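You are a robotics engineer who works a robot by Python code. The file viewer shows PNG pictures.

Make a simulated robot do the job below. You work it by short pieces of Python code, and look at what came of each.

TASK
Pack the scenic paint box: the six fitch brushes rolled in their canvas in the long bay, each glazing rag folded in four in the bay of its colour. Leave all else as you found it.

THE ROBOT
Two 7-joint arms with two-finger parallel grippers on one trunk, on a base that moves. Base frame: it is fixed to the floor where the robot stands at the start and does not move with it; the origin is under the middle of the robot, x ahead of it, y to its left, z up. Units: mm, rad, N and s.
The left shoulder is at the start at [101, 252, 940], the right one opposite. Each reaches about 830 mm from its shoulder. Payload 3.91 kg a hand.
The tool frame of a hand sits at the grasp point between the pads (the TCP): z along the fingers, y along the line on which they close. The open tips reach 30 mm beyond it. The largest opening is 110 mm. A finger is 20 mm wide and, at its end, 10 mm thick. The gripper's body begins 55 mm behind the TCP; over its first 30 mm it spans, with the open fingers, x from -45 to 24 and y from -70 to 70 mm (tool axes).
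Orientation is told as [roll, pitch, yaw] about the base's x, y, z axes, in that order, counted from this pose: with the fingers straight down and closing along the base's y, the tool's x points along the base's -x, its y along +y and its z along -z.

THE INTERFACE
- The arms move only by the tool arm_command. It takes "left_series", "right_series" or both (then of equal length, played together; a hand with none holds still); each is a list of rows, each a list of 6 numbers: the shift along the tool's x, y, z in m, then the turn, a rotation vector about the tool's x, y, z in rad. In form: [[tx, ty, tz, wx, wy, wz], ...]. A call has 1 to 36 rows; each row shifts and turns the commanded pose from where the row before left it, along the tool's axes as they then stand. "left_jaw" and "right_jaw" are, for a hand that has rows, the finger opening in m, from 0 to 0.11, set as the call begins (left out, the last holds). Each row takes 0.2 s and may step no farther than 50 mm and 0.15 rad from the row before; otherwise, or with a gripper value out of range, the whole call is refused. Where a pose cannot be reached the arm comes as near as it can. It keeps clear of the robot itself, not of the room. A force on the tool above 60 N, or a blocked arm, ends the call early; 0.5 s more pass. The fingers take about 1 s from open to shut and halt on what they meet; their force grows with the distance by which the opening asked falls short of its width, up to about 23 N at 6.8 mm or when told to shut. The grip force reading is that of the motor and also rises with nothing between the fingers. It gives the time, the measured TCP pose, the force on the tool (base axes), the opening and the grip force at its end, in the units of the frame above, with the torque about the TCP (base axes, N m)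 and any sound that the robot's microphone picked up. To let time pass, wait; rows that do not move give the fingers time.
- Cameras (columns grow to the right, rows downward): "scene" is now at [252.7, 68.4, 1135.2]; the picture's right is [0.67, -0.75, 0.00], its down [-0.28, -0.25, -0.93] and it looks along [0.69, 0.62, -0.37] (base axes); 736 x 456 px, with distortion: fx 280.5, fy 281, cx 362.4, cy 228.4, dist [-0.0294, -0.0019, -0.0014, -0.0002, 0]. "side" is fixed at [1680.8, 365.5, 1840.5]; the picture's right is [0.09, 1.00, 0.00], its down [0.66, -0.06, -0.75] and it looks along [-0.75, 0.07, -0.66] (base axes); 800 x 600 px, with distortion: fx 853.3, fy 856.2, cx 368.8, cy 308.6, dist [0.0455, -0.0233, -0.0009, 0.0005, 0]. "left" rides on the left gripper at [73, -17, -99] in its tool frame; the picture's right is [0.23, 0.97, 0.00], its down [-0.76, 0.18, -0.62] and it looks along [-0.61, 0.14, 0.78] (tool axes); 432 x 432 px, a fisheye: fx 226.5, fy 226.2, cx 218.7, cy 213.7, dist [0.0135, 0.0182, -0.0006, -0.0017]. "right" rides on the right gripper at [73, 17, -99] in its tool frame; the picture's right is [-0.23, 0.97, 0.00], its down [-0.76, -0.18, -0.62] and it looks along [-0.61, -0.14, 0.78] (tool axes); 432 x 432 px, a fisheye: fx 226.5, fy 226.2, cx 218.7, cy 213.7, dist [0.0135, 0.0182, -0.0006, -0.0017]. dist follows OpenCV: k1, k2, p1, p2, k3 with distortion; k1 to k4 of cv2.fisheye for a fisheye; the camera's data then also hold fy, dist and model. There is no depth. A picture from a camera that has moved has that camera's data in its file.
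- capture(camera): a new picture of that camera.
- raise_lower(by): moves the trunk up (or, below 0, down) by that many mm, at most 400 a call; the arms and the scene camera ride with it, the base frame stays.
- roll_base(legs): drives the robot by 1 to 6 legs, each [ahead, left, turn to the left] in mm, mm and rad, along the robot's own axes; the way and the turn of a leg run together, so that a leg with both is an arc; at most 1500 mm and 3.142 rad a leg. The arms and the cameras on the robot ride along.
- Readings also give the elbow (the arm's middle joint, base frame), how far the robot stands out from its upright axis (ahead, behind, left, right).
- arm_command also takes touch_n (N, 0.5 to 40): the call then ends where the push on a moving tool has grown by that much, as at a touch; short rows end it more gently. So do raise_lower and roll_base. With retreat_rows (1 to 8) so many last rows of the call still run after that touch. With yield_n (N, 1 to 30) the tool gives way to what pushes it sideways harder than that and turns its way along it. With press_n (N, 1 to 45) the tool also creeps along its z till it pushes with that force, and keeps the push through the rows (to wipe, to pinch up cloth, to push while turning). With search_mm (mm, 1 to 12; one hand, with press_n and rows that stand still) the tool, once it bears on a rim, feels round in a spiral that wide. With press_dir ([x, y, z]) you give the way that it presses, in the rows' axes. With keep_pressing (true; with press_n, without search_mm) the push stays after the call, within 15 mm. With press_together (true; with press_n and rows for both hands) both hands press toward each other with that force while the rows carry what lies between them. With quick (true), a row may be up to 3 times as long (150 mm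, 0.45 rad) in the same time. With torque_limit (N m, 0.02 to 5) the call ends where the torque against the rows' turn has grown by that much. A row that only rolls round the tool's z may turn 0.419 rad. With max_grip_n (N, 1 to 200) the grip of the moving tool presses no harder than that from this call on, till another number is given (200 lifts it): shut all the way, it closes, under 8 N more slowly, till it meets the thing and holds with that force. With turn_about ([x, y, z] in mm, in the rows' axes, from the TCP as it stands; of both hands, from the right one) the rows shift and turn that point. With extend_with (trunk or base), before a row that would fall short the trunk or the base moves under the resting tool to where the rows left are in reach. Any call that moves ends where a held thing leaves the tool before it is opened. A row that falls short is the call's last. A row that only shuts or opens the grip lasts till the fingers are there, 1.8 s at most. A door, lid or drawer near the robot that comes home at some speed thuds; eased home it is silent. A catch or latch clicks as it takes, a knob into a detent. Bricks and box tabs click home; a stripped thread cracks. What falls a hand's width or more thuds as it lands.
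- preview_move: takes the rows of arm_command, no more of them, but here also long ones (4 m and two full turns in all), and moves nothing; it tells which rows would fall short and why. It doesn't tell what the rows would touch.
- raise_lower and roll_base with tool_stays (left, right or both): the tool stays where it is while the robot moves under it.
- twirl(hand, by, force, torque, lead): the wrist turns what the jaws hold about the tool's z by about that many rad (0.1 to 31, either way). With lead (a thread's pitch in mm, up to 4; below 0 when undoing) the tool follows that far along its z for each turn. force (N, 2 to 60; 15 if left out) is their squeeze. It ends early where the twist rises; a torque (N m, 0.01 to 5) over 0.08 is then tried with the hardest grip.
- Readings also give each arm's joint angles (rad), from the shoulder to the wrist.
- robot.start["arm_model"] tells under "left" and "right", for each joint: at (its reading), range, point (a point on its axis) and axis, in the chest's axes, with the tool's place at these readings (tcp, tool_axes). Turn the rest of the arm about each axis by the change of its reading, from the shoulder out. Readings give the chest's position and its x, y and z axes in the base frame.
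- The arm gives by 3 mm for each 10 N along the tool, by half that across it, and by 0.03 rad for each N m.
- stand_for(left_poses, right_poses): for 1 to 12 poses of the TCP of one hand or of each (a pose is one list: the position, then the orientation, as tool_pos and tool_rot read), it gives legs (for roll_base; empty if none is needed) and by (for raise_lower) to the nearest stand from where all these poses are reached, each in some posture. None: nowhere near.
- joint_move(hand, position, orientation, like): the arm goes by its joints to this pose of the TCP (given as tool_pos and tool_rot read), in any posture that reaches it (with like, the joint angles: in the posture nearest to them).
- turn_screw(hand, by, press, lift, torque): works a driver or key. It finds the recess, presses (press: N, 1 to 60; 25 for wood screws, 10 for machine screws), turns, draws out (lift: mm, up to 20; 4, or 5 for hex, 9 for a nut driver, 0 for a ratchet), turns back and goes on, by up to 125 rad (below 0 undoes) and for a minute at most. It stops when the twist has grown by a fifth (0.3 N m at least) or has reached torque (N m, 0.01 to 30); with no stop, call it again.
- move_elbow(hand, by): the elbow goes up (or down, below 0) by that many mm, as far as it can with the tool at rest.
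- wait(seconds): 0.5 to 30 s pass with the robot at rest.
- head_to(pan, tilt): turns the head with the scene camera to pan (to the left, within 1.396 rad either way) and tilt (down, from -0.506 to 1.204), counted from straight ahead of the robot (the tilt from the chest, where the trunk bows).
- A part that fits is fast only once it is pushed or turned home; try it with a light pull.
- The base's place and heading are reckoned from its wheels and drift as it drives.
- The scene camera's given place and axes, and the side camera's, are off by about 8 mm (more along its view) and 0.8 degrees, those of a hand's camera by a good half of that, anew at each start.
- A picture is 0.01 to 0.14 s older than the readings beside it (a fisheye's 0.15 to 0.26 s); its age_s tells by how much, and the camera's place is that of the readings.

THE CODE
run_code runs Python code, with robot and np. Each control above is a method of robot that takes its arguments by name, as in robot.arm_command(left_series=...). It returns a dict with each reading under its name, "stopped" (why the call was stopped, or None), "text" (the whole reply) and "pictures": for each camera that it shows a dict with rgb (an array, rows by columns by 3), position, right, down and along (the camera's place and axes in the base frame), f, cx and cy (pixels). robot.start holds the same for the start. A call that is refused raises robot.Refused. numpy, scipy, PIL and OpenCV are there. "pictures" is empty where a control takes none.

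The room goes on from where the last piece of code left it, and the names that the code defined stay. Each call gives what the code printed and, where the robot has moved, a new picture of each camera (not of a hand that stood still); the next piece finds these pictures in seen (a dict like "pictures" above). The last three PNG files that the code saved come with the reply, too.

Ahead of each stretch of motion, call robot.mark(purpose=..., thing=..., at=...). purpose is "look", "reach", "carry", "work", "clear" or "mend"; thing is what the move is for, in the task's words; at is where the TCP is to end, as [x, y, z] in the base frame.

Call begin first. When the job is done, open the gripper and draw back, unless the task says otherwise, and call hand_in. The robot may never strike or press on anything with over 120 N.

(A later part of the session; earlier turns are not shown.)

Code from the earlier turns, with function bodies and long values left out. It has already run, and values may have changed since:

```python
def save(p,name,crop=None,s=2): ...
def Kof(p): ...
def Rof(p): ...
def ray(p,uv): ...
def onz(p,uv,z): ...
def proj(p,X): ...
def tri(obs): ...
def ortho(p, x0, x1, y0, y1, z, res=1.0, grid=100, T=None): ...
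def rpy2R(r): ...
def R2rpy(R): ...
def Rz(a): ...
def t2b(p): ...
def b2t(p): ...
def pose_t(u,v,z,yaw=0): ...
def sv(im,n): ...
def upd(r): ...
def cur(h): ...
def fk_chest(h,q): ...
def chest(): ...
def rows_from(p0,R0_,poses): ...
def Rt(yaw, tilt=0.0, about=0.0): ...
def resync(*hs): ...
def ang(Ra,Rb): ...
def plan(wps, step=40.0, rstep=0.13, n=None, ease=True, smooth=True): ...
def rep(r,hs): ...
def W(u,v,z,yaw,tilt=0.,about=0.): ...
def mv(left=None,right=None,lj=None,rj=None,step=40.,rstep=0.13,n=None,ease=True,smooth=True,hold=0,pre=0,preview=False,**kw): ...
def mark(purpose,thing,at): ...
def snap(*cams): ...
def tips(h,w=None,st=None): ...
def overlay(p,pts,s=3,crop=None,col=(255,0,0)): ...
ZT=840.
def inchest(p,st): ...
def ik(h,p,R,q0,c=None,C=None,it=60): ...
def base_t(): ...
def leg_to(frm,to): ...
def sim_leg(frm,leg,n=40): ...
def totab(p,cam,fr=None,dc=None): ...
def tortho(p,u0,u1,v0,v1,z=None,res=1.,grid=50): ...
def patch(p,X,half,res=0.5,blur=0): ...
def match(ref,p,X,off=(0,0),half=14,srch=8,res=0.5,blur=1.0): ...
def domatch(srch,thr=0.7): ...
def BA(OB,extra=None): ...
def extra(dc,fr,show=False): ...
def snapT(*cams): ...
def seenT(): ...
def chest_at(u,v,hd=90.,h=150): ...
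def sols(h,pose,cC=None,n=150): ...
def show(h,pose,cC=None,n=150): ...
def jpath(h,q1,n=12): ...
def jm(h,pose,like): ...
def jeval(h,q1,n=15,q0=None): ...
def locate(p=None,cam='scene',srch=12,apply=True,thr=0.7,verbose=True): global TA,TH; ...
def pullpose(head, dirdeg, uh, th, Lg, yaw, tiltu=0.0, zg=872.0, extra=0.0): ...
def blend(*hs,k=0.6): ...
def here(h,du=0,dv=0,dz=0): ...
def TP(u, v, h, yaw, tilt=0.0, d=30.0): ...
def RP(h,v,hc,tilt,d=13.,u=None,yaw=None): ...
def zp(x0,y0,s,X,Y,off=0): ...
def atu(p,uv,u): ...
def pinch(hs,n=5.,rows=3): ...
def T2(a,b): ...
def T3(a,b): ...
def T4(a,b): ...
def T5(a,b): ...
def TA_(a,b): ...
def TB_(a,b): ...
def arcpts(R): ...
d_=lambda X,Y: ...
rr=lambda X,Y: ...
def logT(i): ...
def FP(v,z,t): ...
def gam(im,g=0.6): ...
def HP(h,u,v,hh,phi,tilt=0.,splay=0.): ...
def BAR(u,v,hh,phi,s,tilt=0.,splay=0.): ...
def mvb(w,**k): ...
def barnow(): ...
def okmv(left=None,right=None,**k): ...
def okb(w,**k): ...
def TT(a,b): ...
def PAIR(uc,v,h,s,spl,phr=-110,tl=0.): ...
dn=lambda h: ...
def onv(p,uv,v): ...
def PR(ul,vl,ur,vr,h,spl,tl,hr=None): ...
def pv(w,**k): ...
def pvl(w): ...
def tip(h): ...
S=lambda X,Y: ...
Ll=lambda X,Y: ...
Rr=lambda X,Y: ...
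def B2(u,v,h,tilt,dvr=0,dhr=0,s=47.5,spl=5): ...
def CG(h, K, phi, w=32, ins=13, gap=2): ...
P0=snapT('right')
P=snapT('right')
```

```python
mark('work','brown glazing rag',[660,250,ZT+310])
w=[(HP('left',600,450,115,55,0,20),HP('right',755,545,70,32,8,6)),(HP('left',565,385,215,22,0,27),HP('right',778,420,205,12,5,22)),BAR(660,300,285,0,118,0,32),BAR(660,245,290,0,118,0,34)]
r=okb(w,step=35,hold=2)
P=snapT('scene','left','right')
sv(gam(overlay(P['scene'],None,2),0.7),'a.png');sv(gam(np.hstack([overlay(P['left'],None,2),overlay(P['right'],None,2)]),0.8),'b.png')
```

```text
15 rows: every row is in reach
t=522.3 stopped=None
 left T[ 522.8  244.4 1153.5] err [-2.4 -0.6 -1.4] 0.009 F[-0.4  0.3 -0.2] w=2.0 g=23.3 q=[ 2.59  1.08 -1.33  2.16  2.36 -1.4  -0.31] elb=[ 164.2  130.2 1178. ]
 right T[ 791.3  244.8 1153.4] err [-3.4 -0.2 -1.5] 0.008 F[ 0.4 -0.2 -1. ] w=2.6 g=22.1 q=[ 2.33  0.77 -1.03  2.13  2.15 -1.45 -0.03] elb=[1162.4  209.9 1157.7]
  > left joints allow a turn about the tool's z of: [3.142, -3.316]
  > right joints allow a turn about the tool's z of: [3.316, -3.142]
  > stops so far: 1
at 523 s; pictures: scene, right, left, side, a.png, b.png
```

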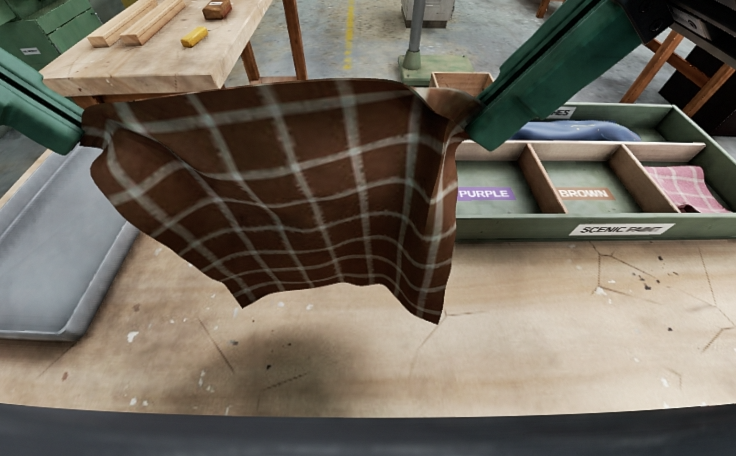

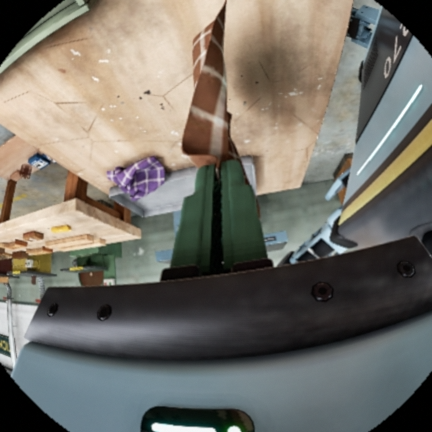

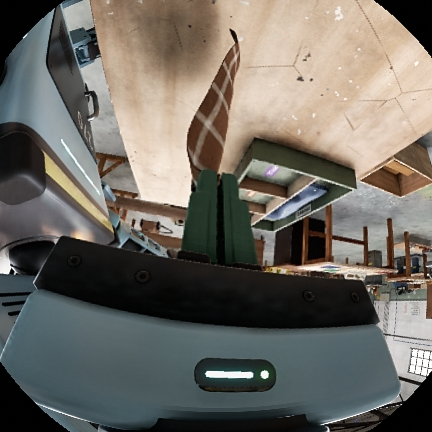

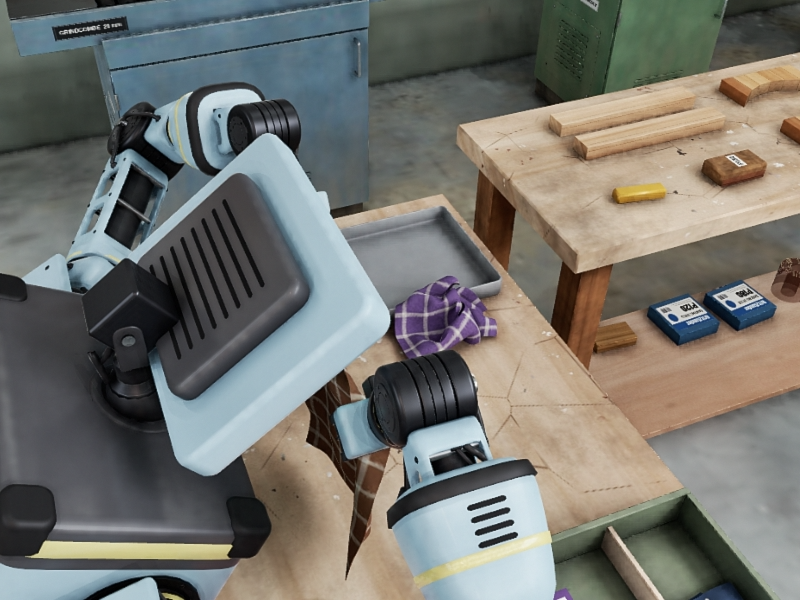

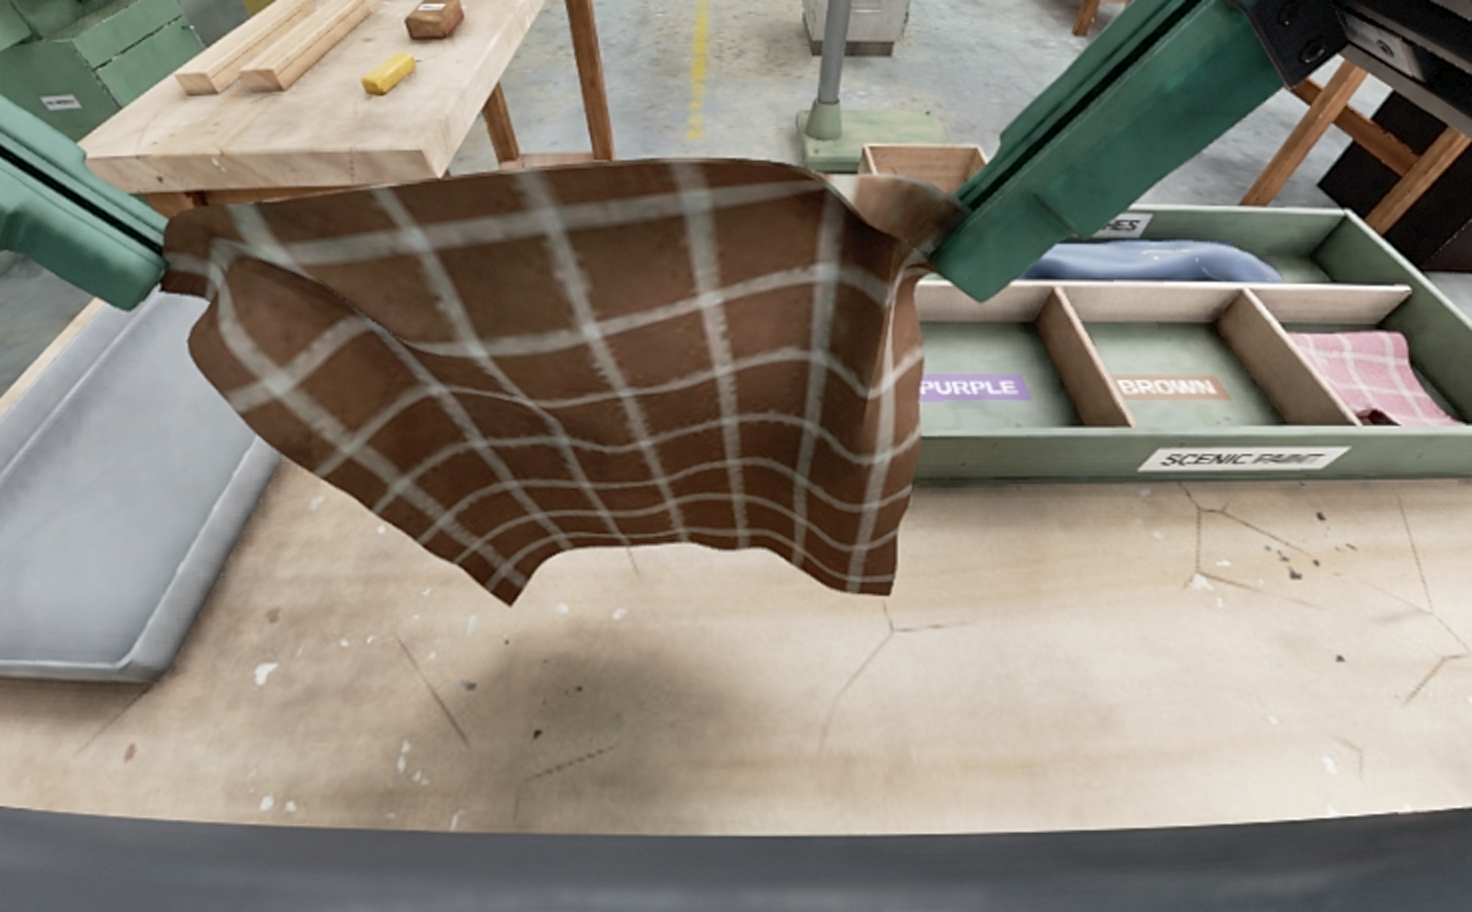

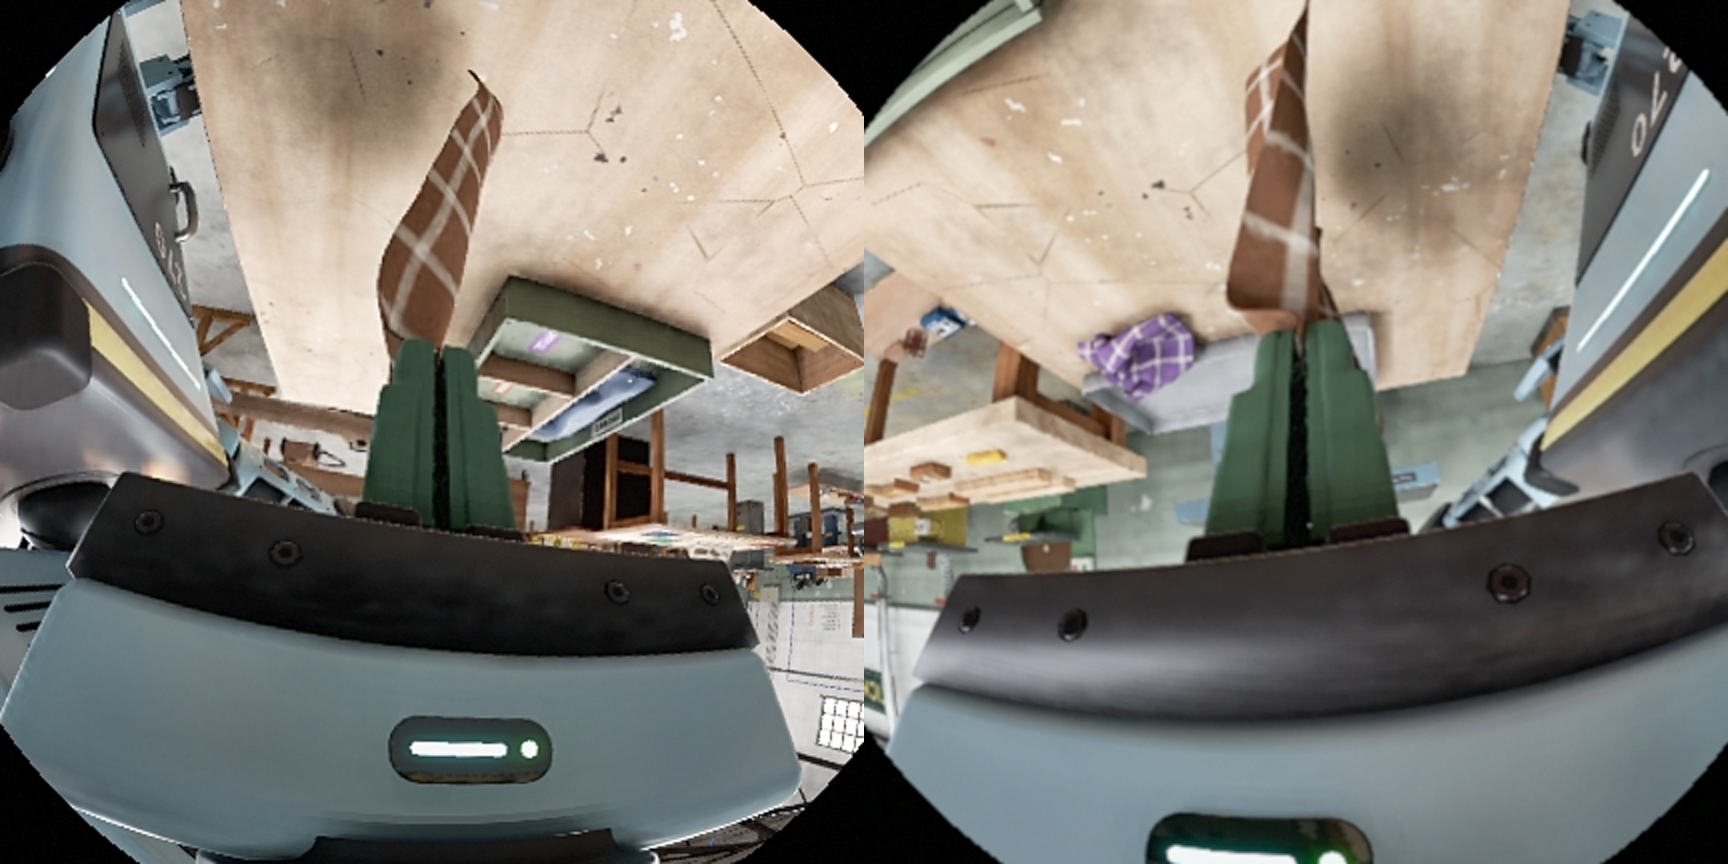

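```python
P=snapT('scene','left','right','side')
sv(gam(np.hstack([overlay(P['scene'],None,8,(50,80,150,190)),overlay(P['scene'],None,8,(400,70,510,180))]),0.5),'a.png');sv(gam(overlay(P['scene'],None,4,(200,230,480,340)),0.6),'b.png');sv(gam(np.hstack([overlay(P['side'],None,3,(280,370,420,600)),overlay(P['left'],None,3,(150,0,290,230))]),0.6),'c.png')
```

```text
at 526 s; pictures: a.png, b.png, c.png
```

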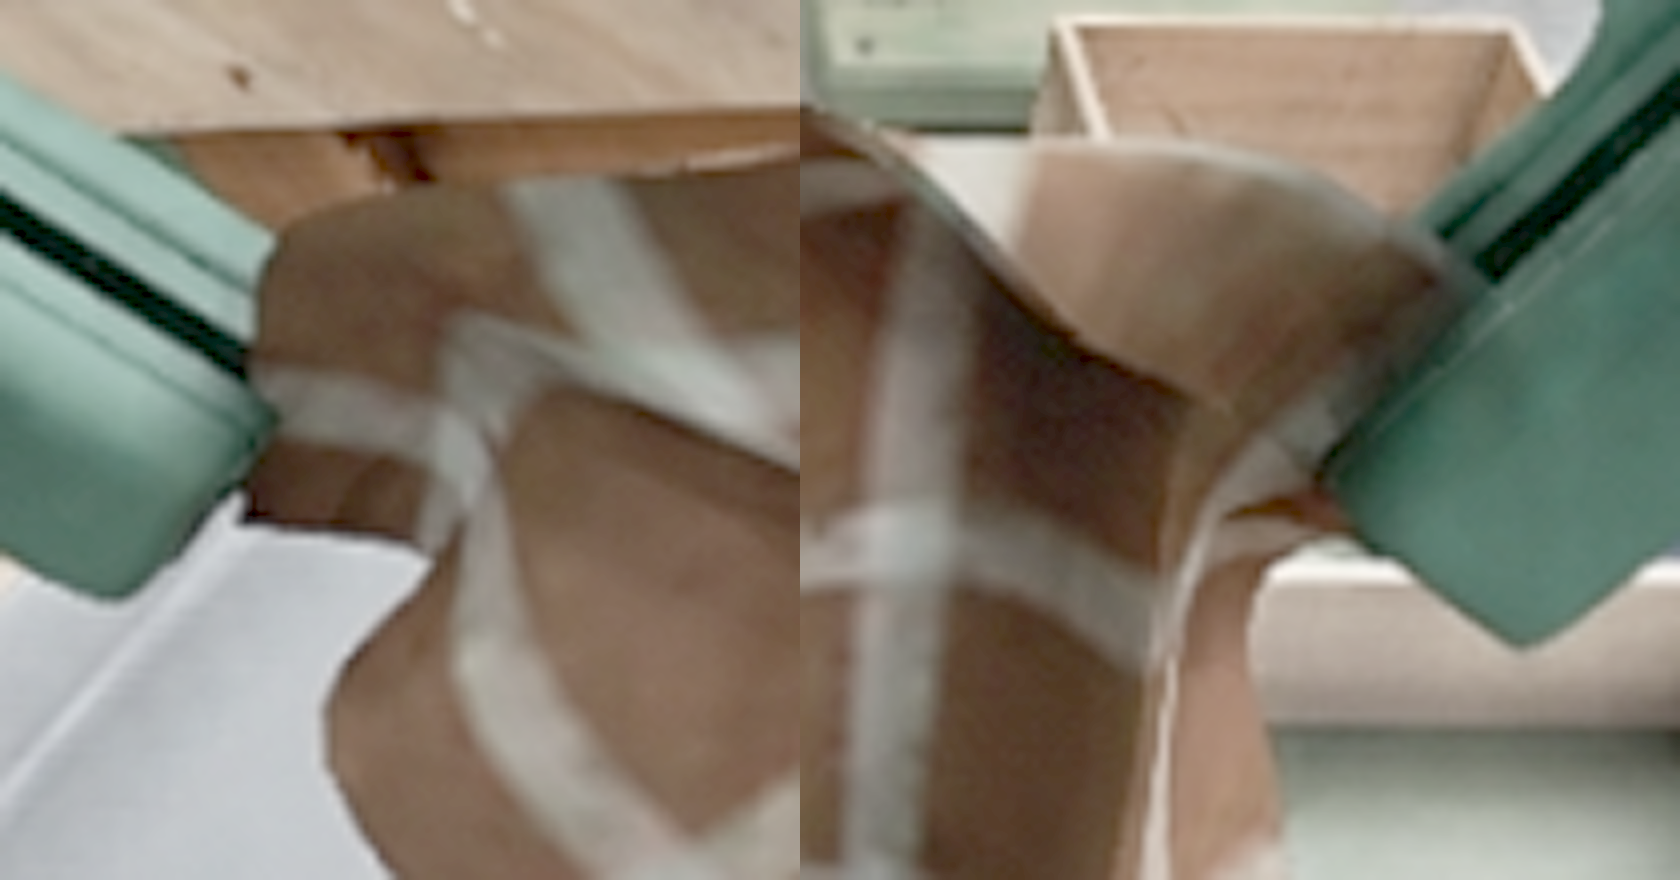

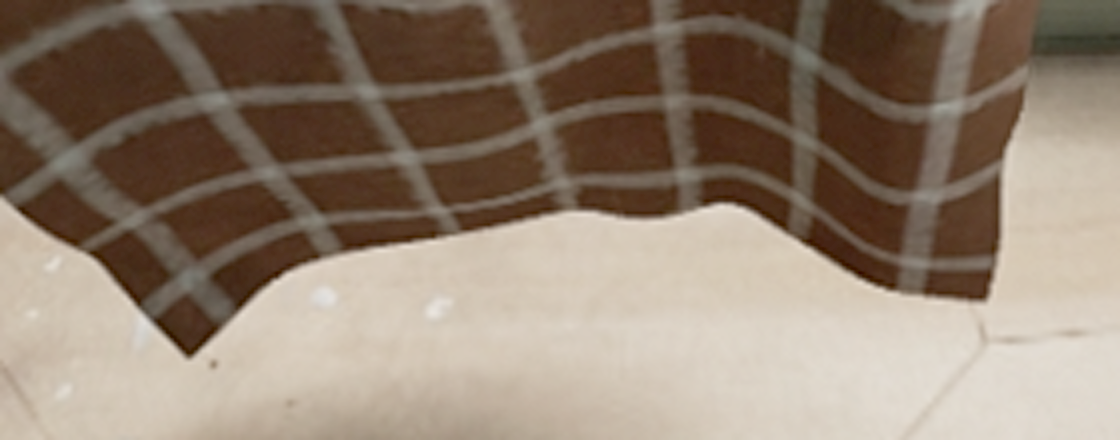

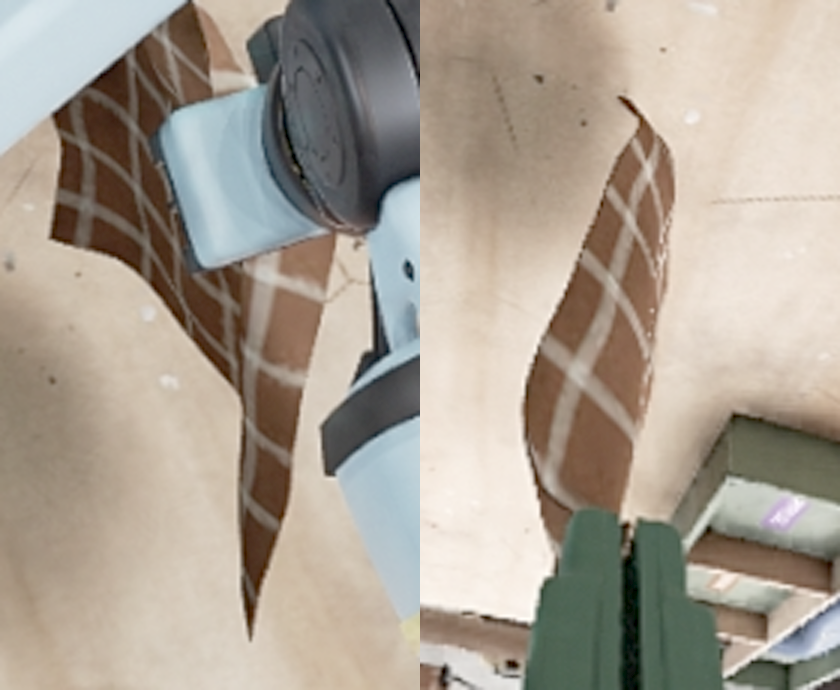

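```python
S=lambda X,Y: zp(200,230,4,X,Y); D=lambda X,Y: zp(280,370,3,X,Y)
print(tri([(P['scene'],S(190,358)),(P['side'],D(50,238))]),tri([(P['scene'],S(987,300)),(P['side'],D(251,642))]),tri([(P['scene'],S(190,358)),(P['left'],zp(150,0,3,620,97,420))]))
print(tip('left'),tip('right'))
print(onv(P['scene'],zp(50,80,8,245,520),245),onv(P['scene'],zp(50,80,8,255,400),245),onv(P['scene'],zp(400,70,8,1330,545,800),245))
```

```text
(array([570.4, 213.8, 890.5]), [1.4, 1.4]) (array([809.6, 222.9, 905.4]), [2.5, 2.5]) (array([566.8, 216.2, 884.2]), [1.2, 1.2])
[539.6 244.2 288.6] [774.7 244.7 288.4]
[ 538.3  245.  1124. ] [ 547.6  245.  1134.3] [ 771.   245.  1125.3]
at 526 s; pictures: none, as the robot has not moved
```

```python
mark('work','brown glazing rag',[660,440,ZT+140])
w=[BAR(660,275,262,0,121,0,28),BAR(660,330,232,0,123,0,20),BAR(660,385,180,0,124,0,14),BAR(660,425,135,0,124,0,10),BAR(660,440,108,0,124,0,8)]
r=okb(w,step=22)
P=snapT('scene','left','right')
sv(gam(overlay(P['scene'],None,4,(200,70,500,310)),0.6),'a.png');sv(gam(tortho(P['scene'],470,850,220,520,res=0.4,z=ZT+2),0.6),'b.png');sv(gam(np.hstack([overlay(P['left'],None,2),overlay(P['right'],None,2)]),0.7),'c.png');print(tip('left'),tip('right'))
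```

```text
14 rows: every row is in reach
t=528.9 stopped=None
 left T[530.3 438.6 974. ] err [-1.5 -1.4 -3.7] 0.004 F[ 0.5 -0.3  0.6] w=2.0 g=22.7 q=[ 2.33  0.66 -1.67  1.65  1.82 -1.48 -0.58] elb=[ 261.6  246.8 1148.6]
 right T[786.4 439.4 975.3] err [-1.7 -0.6 -2.4] 0.012 F[-0.6 -0.2  0.4] w=2.6 g=22.1 q=[ 2.15  0.45 -1.43  1.55  1.68 -1.63 -0.46] elb=[1068.2  274.5 1110.3]
  > left joints allow a turn about the tool's z of: [2.443, -3.665]
  > right joints allow a turn about the tool's z of: [3.491, -2.443]
  > stops so far: 1
[534.4 438.6 104.3] [782.5 439.2 105.6]
at 529 s; pictures: scene, right, left, side, a.png, b.png, c.png
```

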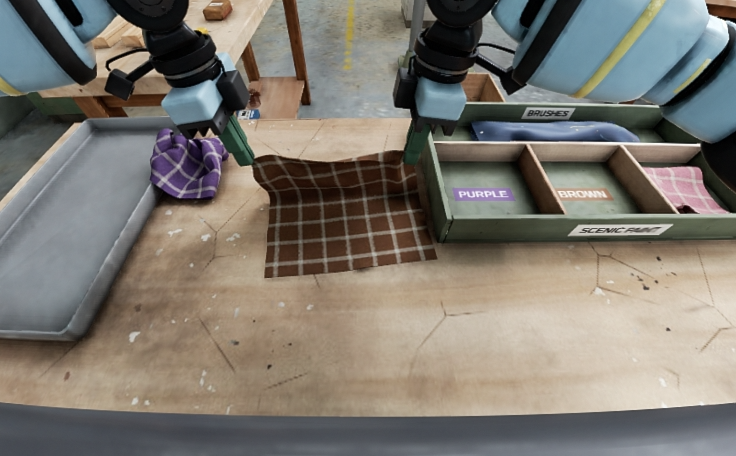

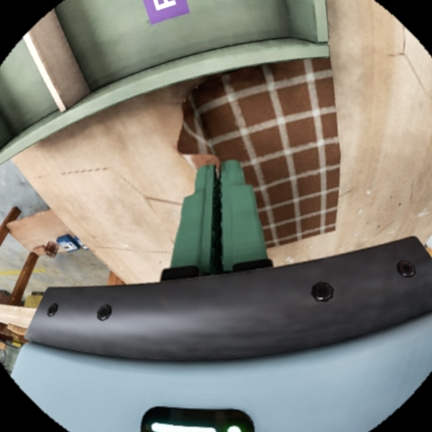

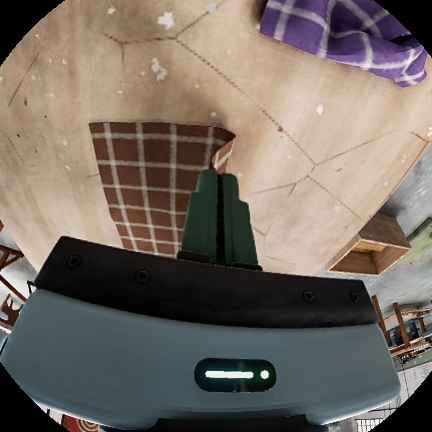

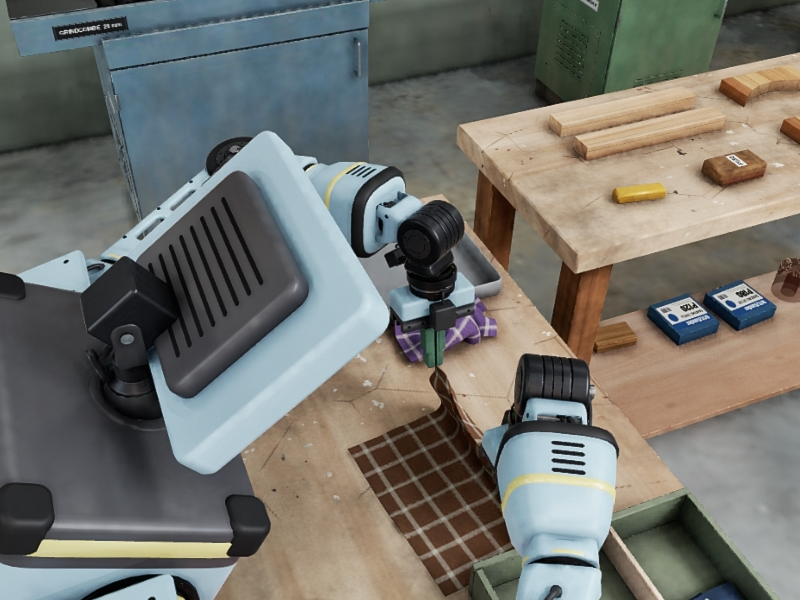

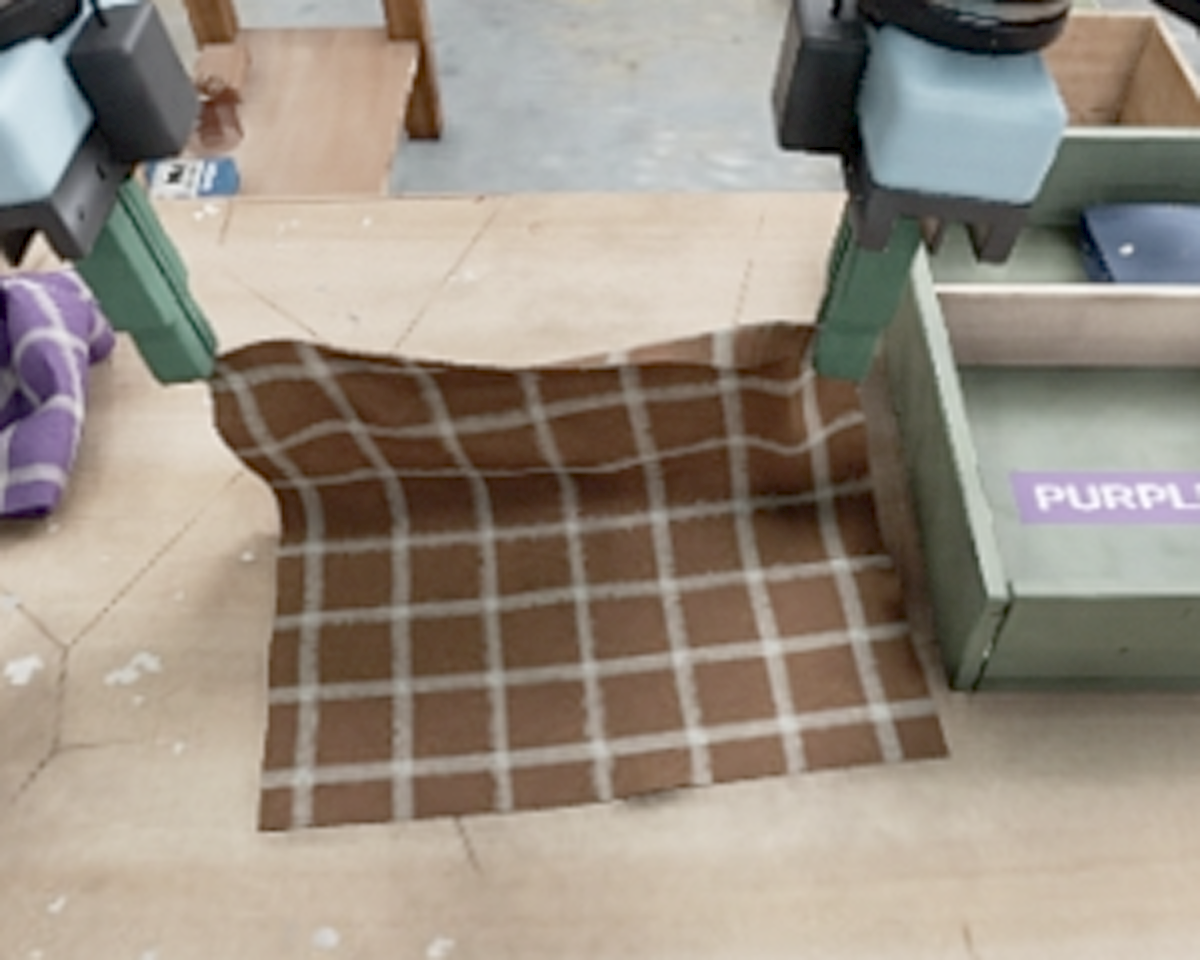

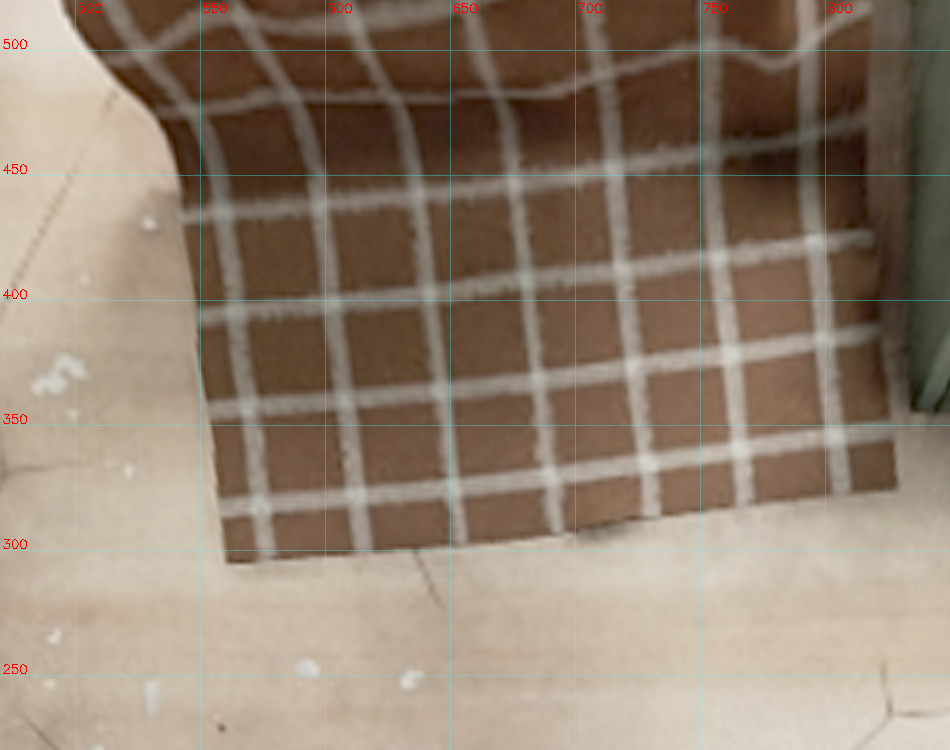

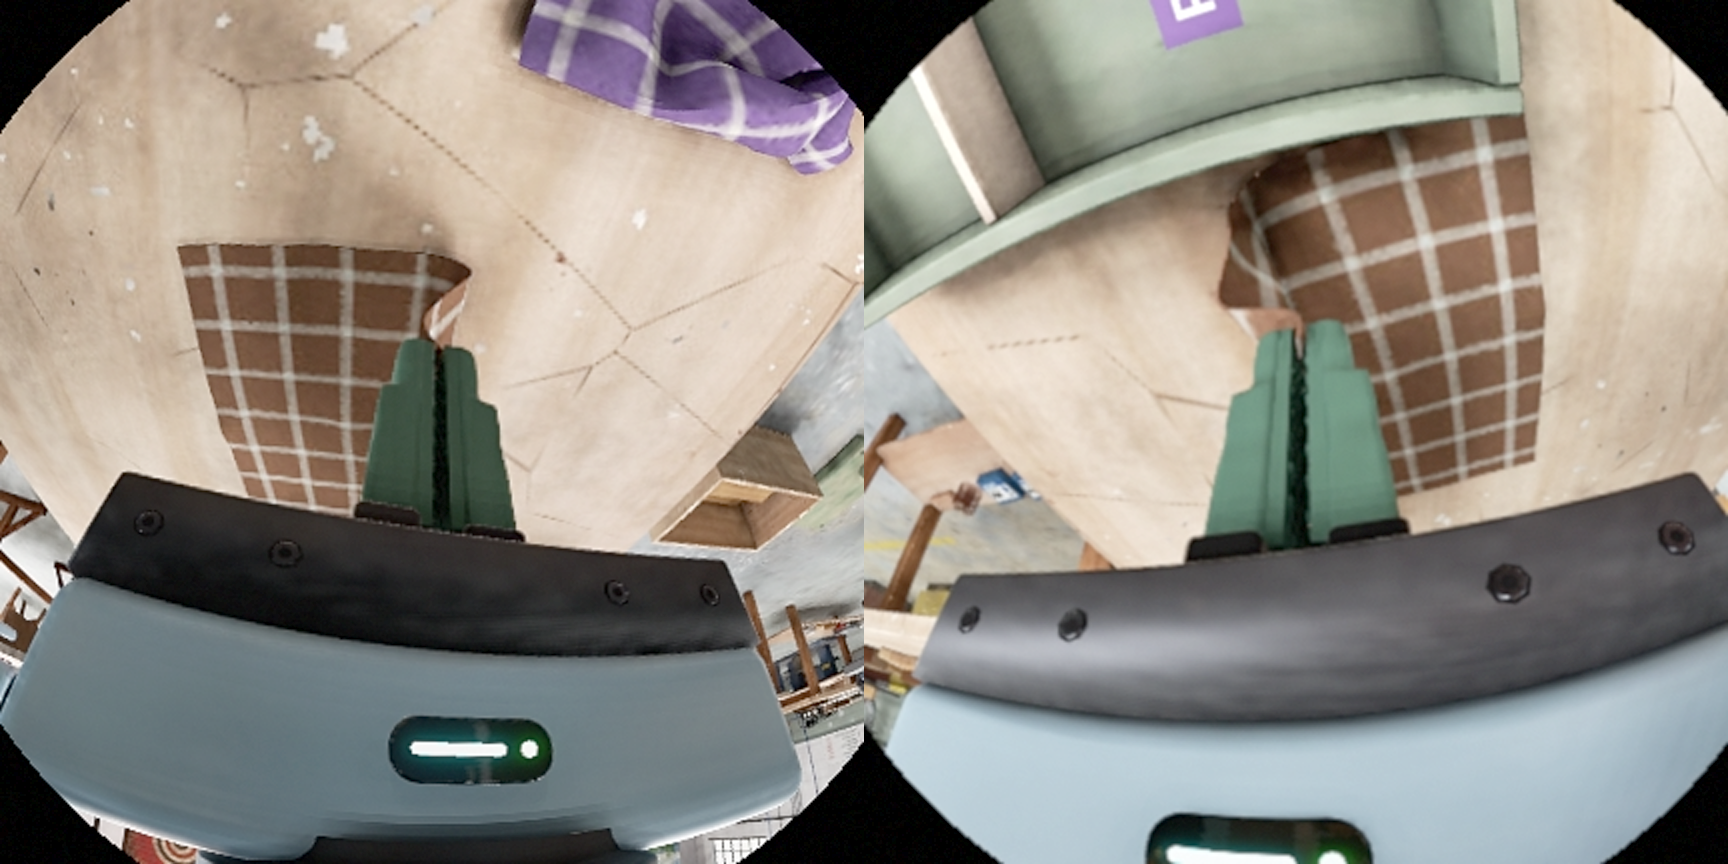

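```python
mark('work','brown glazing rag',[692,316,ZT+42])
def P2(l,r,phi,tilt,spl): return HP('left',*l,phi,tilt,spl),HP('right',*r,phi,tilt,spl)
w=[P2((543,408,108),(790,428,99),3,3,6),P2((553,362,90),(799,394,80),5,8,5),P2((562,322,54),(808,363,48),6,14,4),P2((570,296,14),(815,339,14),6,19,3)]
r=okb(w,step=20)
P=snapT('scene','left','right')
sv(gam(tortho(P['scene'],500,880,250,510,res=0.4,z=ZT+5),0.6),'a.png');sv(gam(np.hstack([tortho(P['left'],520,700,260,480,res=0.3,z=ZT+6,grid=20),tortho(P['right'],680,860,280,500,res=0.3,z=ZT+6,grid=20)]),0.7),'b.png');sv(gam(np.hstack([overlay(P['left'],None,3,(80,80,380,300)),overlay(P['right'],None,3,(60,60,360,280))]),0.7),'c.png');print(tip('left'),tip('right'))
```

```text
11 rows: every row is in reach
t=531.9 stopped=None
 left T[570.4 286.8 879.7] err [ 0.9  0.7 -2.6] 0.004 F[-0.4 -0.5  0.3] w=2.0 g=22.9 q=[ 2.31  0.65 -1.86  2.42  1.21 -1.39  0.35] elb=[ 267.3  253.3 1130.3]
 right T[816.5 327.9 881.3] err [-1.1 -1.6 -1. ] 0.007 F[-0.6  0.7  0.2] w=2.6 g=21.8 q=[ 2.06  0.69 -1.6   2.27  1.19 -1.47 -0.1 ] elb=[1137.2  238.  1069.7]
  > left joints allow a turn about the tool's z of: [3.491, -2.967]
  > right joints allow a turn about the tool's z of: [3.316, -3.142]
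  > stops so far: 1
[571.  296.7  11.4] [814.  337.2  12.9]
at 532 s; pictures: scene, right, left, side, a.png, b.png, c.png
```

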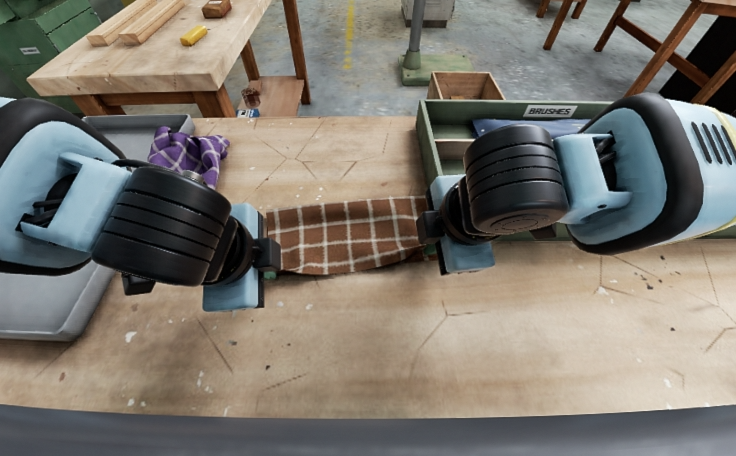

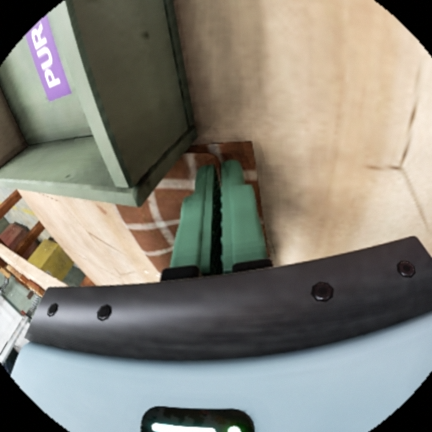

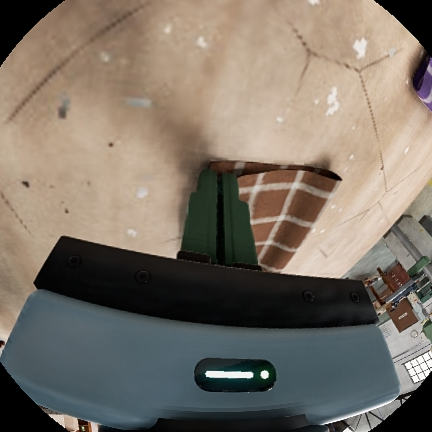

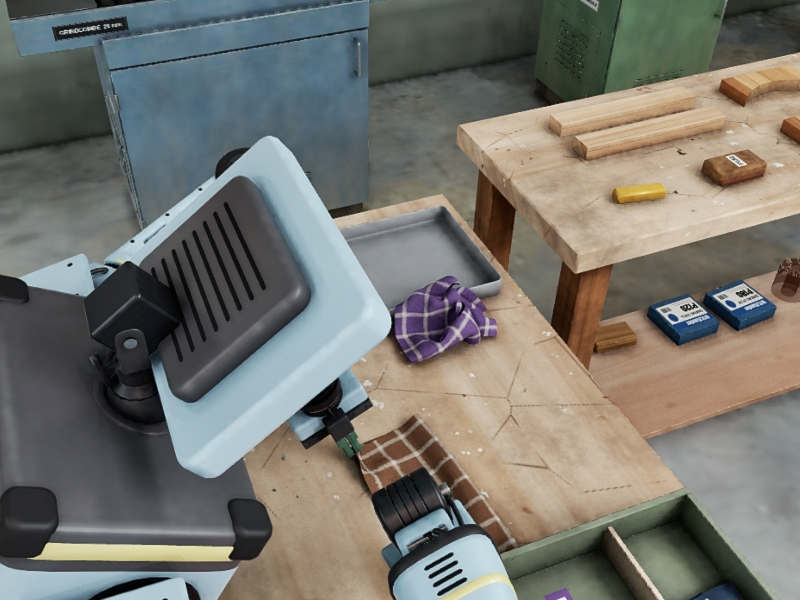

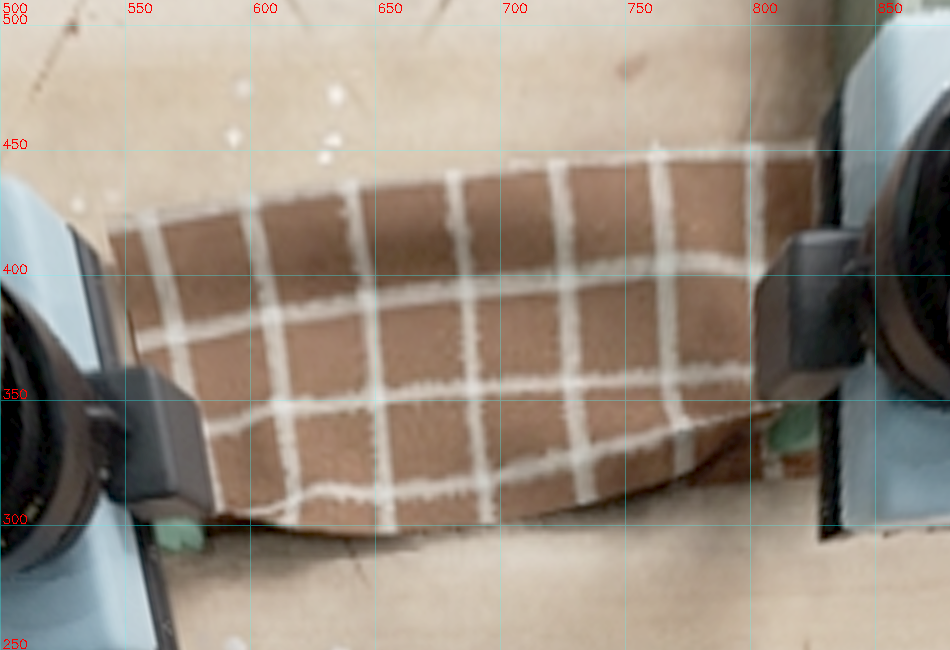

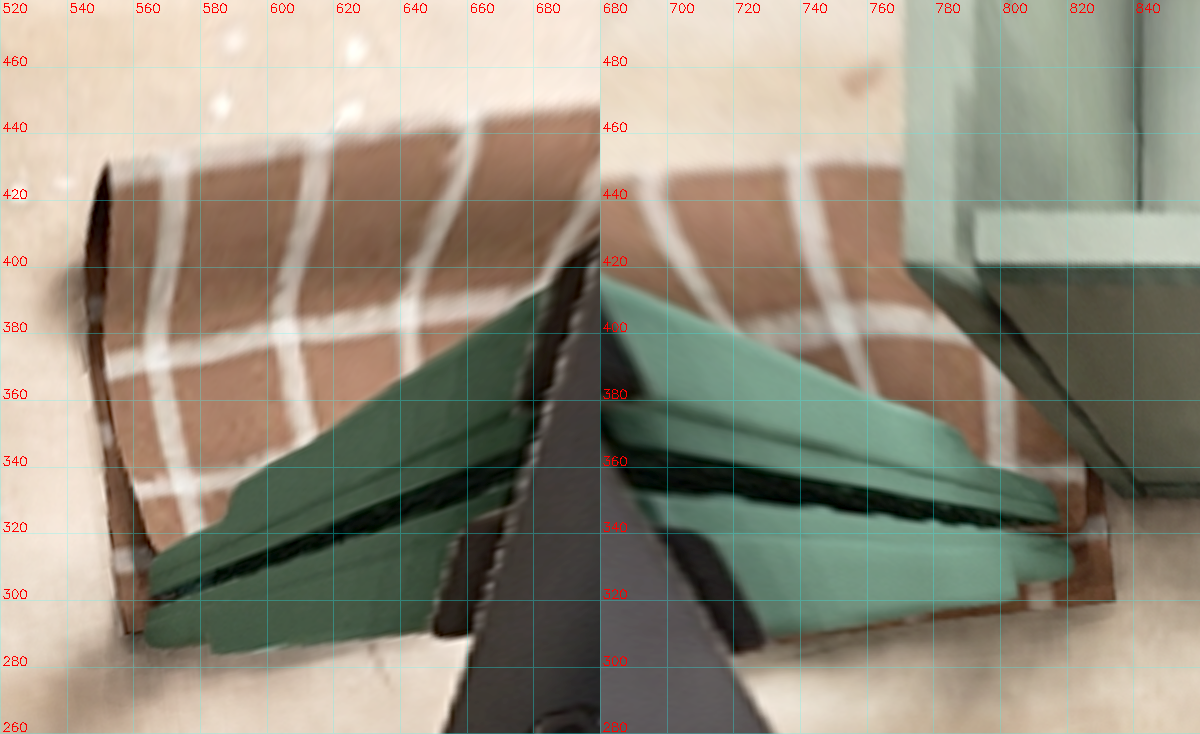

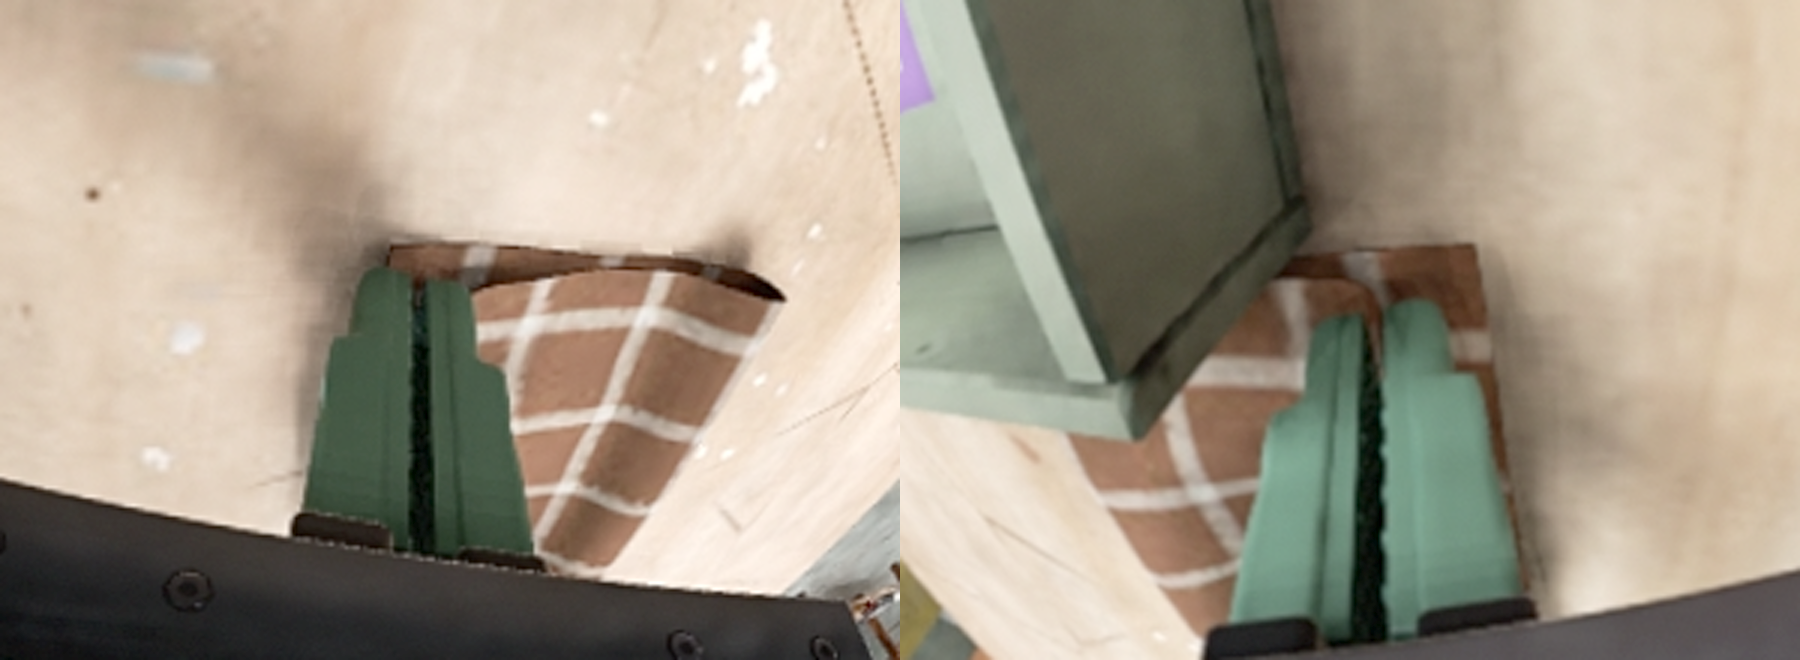

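```python
r=mvb([P2((568,304,14),(816,348,14),6,19,3)],n=1)
mark('clear','brown glazing rag',[680,280,ZT+100])
w=[P2((566,292,18),(815,335,18),6,17,3),P2((558,270,34),(810,305,34),4,10,4),P2((545,275,70),(785,280,70),-8,4,5)]
r=okb(w,step=18,lj=18,rj=18,pre=2)
P=snapT('scene','left','right','side')
sv(gam(tortho(P['scene'],500,880,250,510,res=0.4,z=ZT+4),0.6),'a.png');sv(gam(tortho(P['left'],500,700,260,480,res=0.25,z=ZT+4,grid=20),0.7),'b.png')
```

```text
t=532.5 stopped=None
 left T[567.8 295.1 880.3] err [ 0.4  1.  -2. ] 0.004 F[-0.4  0.8  0.1] w=2.0 g=22.6 q=[ 2.31  0.66 -1.87  2.4   1.21 -1.38  0.32] elb=[ 266.5  251.4 1131.3]
 right T[816.7 336.8 881.4] err [-1.9 -1.7 -0.9] 0.010 F[-0.9 -0.1  0.4] w=2.6 g=22.9 q=[ 2.06  0.69 -1.6   2.24  1.19 -1.46 -0.12] elb=[1137.2  238.  1069.7]
  > left joints allow a turn about the tool's z of: [3.491, -2.793]
  > right joints allow a turn about the tool's z of: [3.316, -2.967]
  > stops so far: 1
7 rows: every row is in reach
t=535.0 stopped=None
 left T[541.9 275.4 940. ] err [-0.3  2.1  0.2] 0.008 F[ 0.5 -0.5  0.8] w=17.7 g=0.1 q=[ 2.42  0.83 -1.73  2.33  1.72 -1.38 -0.22] elb=[ 222.5  213.7 1149.5]
 right T[786.2 275.8 938.5] err [-1.1 -1.8 -1.3] 0.009 F[-0.1 -0.1  0. ] w=17.9 g=0.1 q=[ 2.17  0.58 -1.46  2.24  1.61 -1.59  0.23] elb=[1107.2  257.6 1100. ]
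  > left joints allow a turn about the tool's z of: [2.793, -3.142]
  > right joints allow a turn about the tool's z of: [2.793, -3.142]
  > stops so far: 1
at 535 s; pictures: scene, right, left, side, a.png, b.png
```

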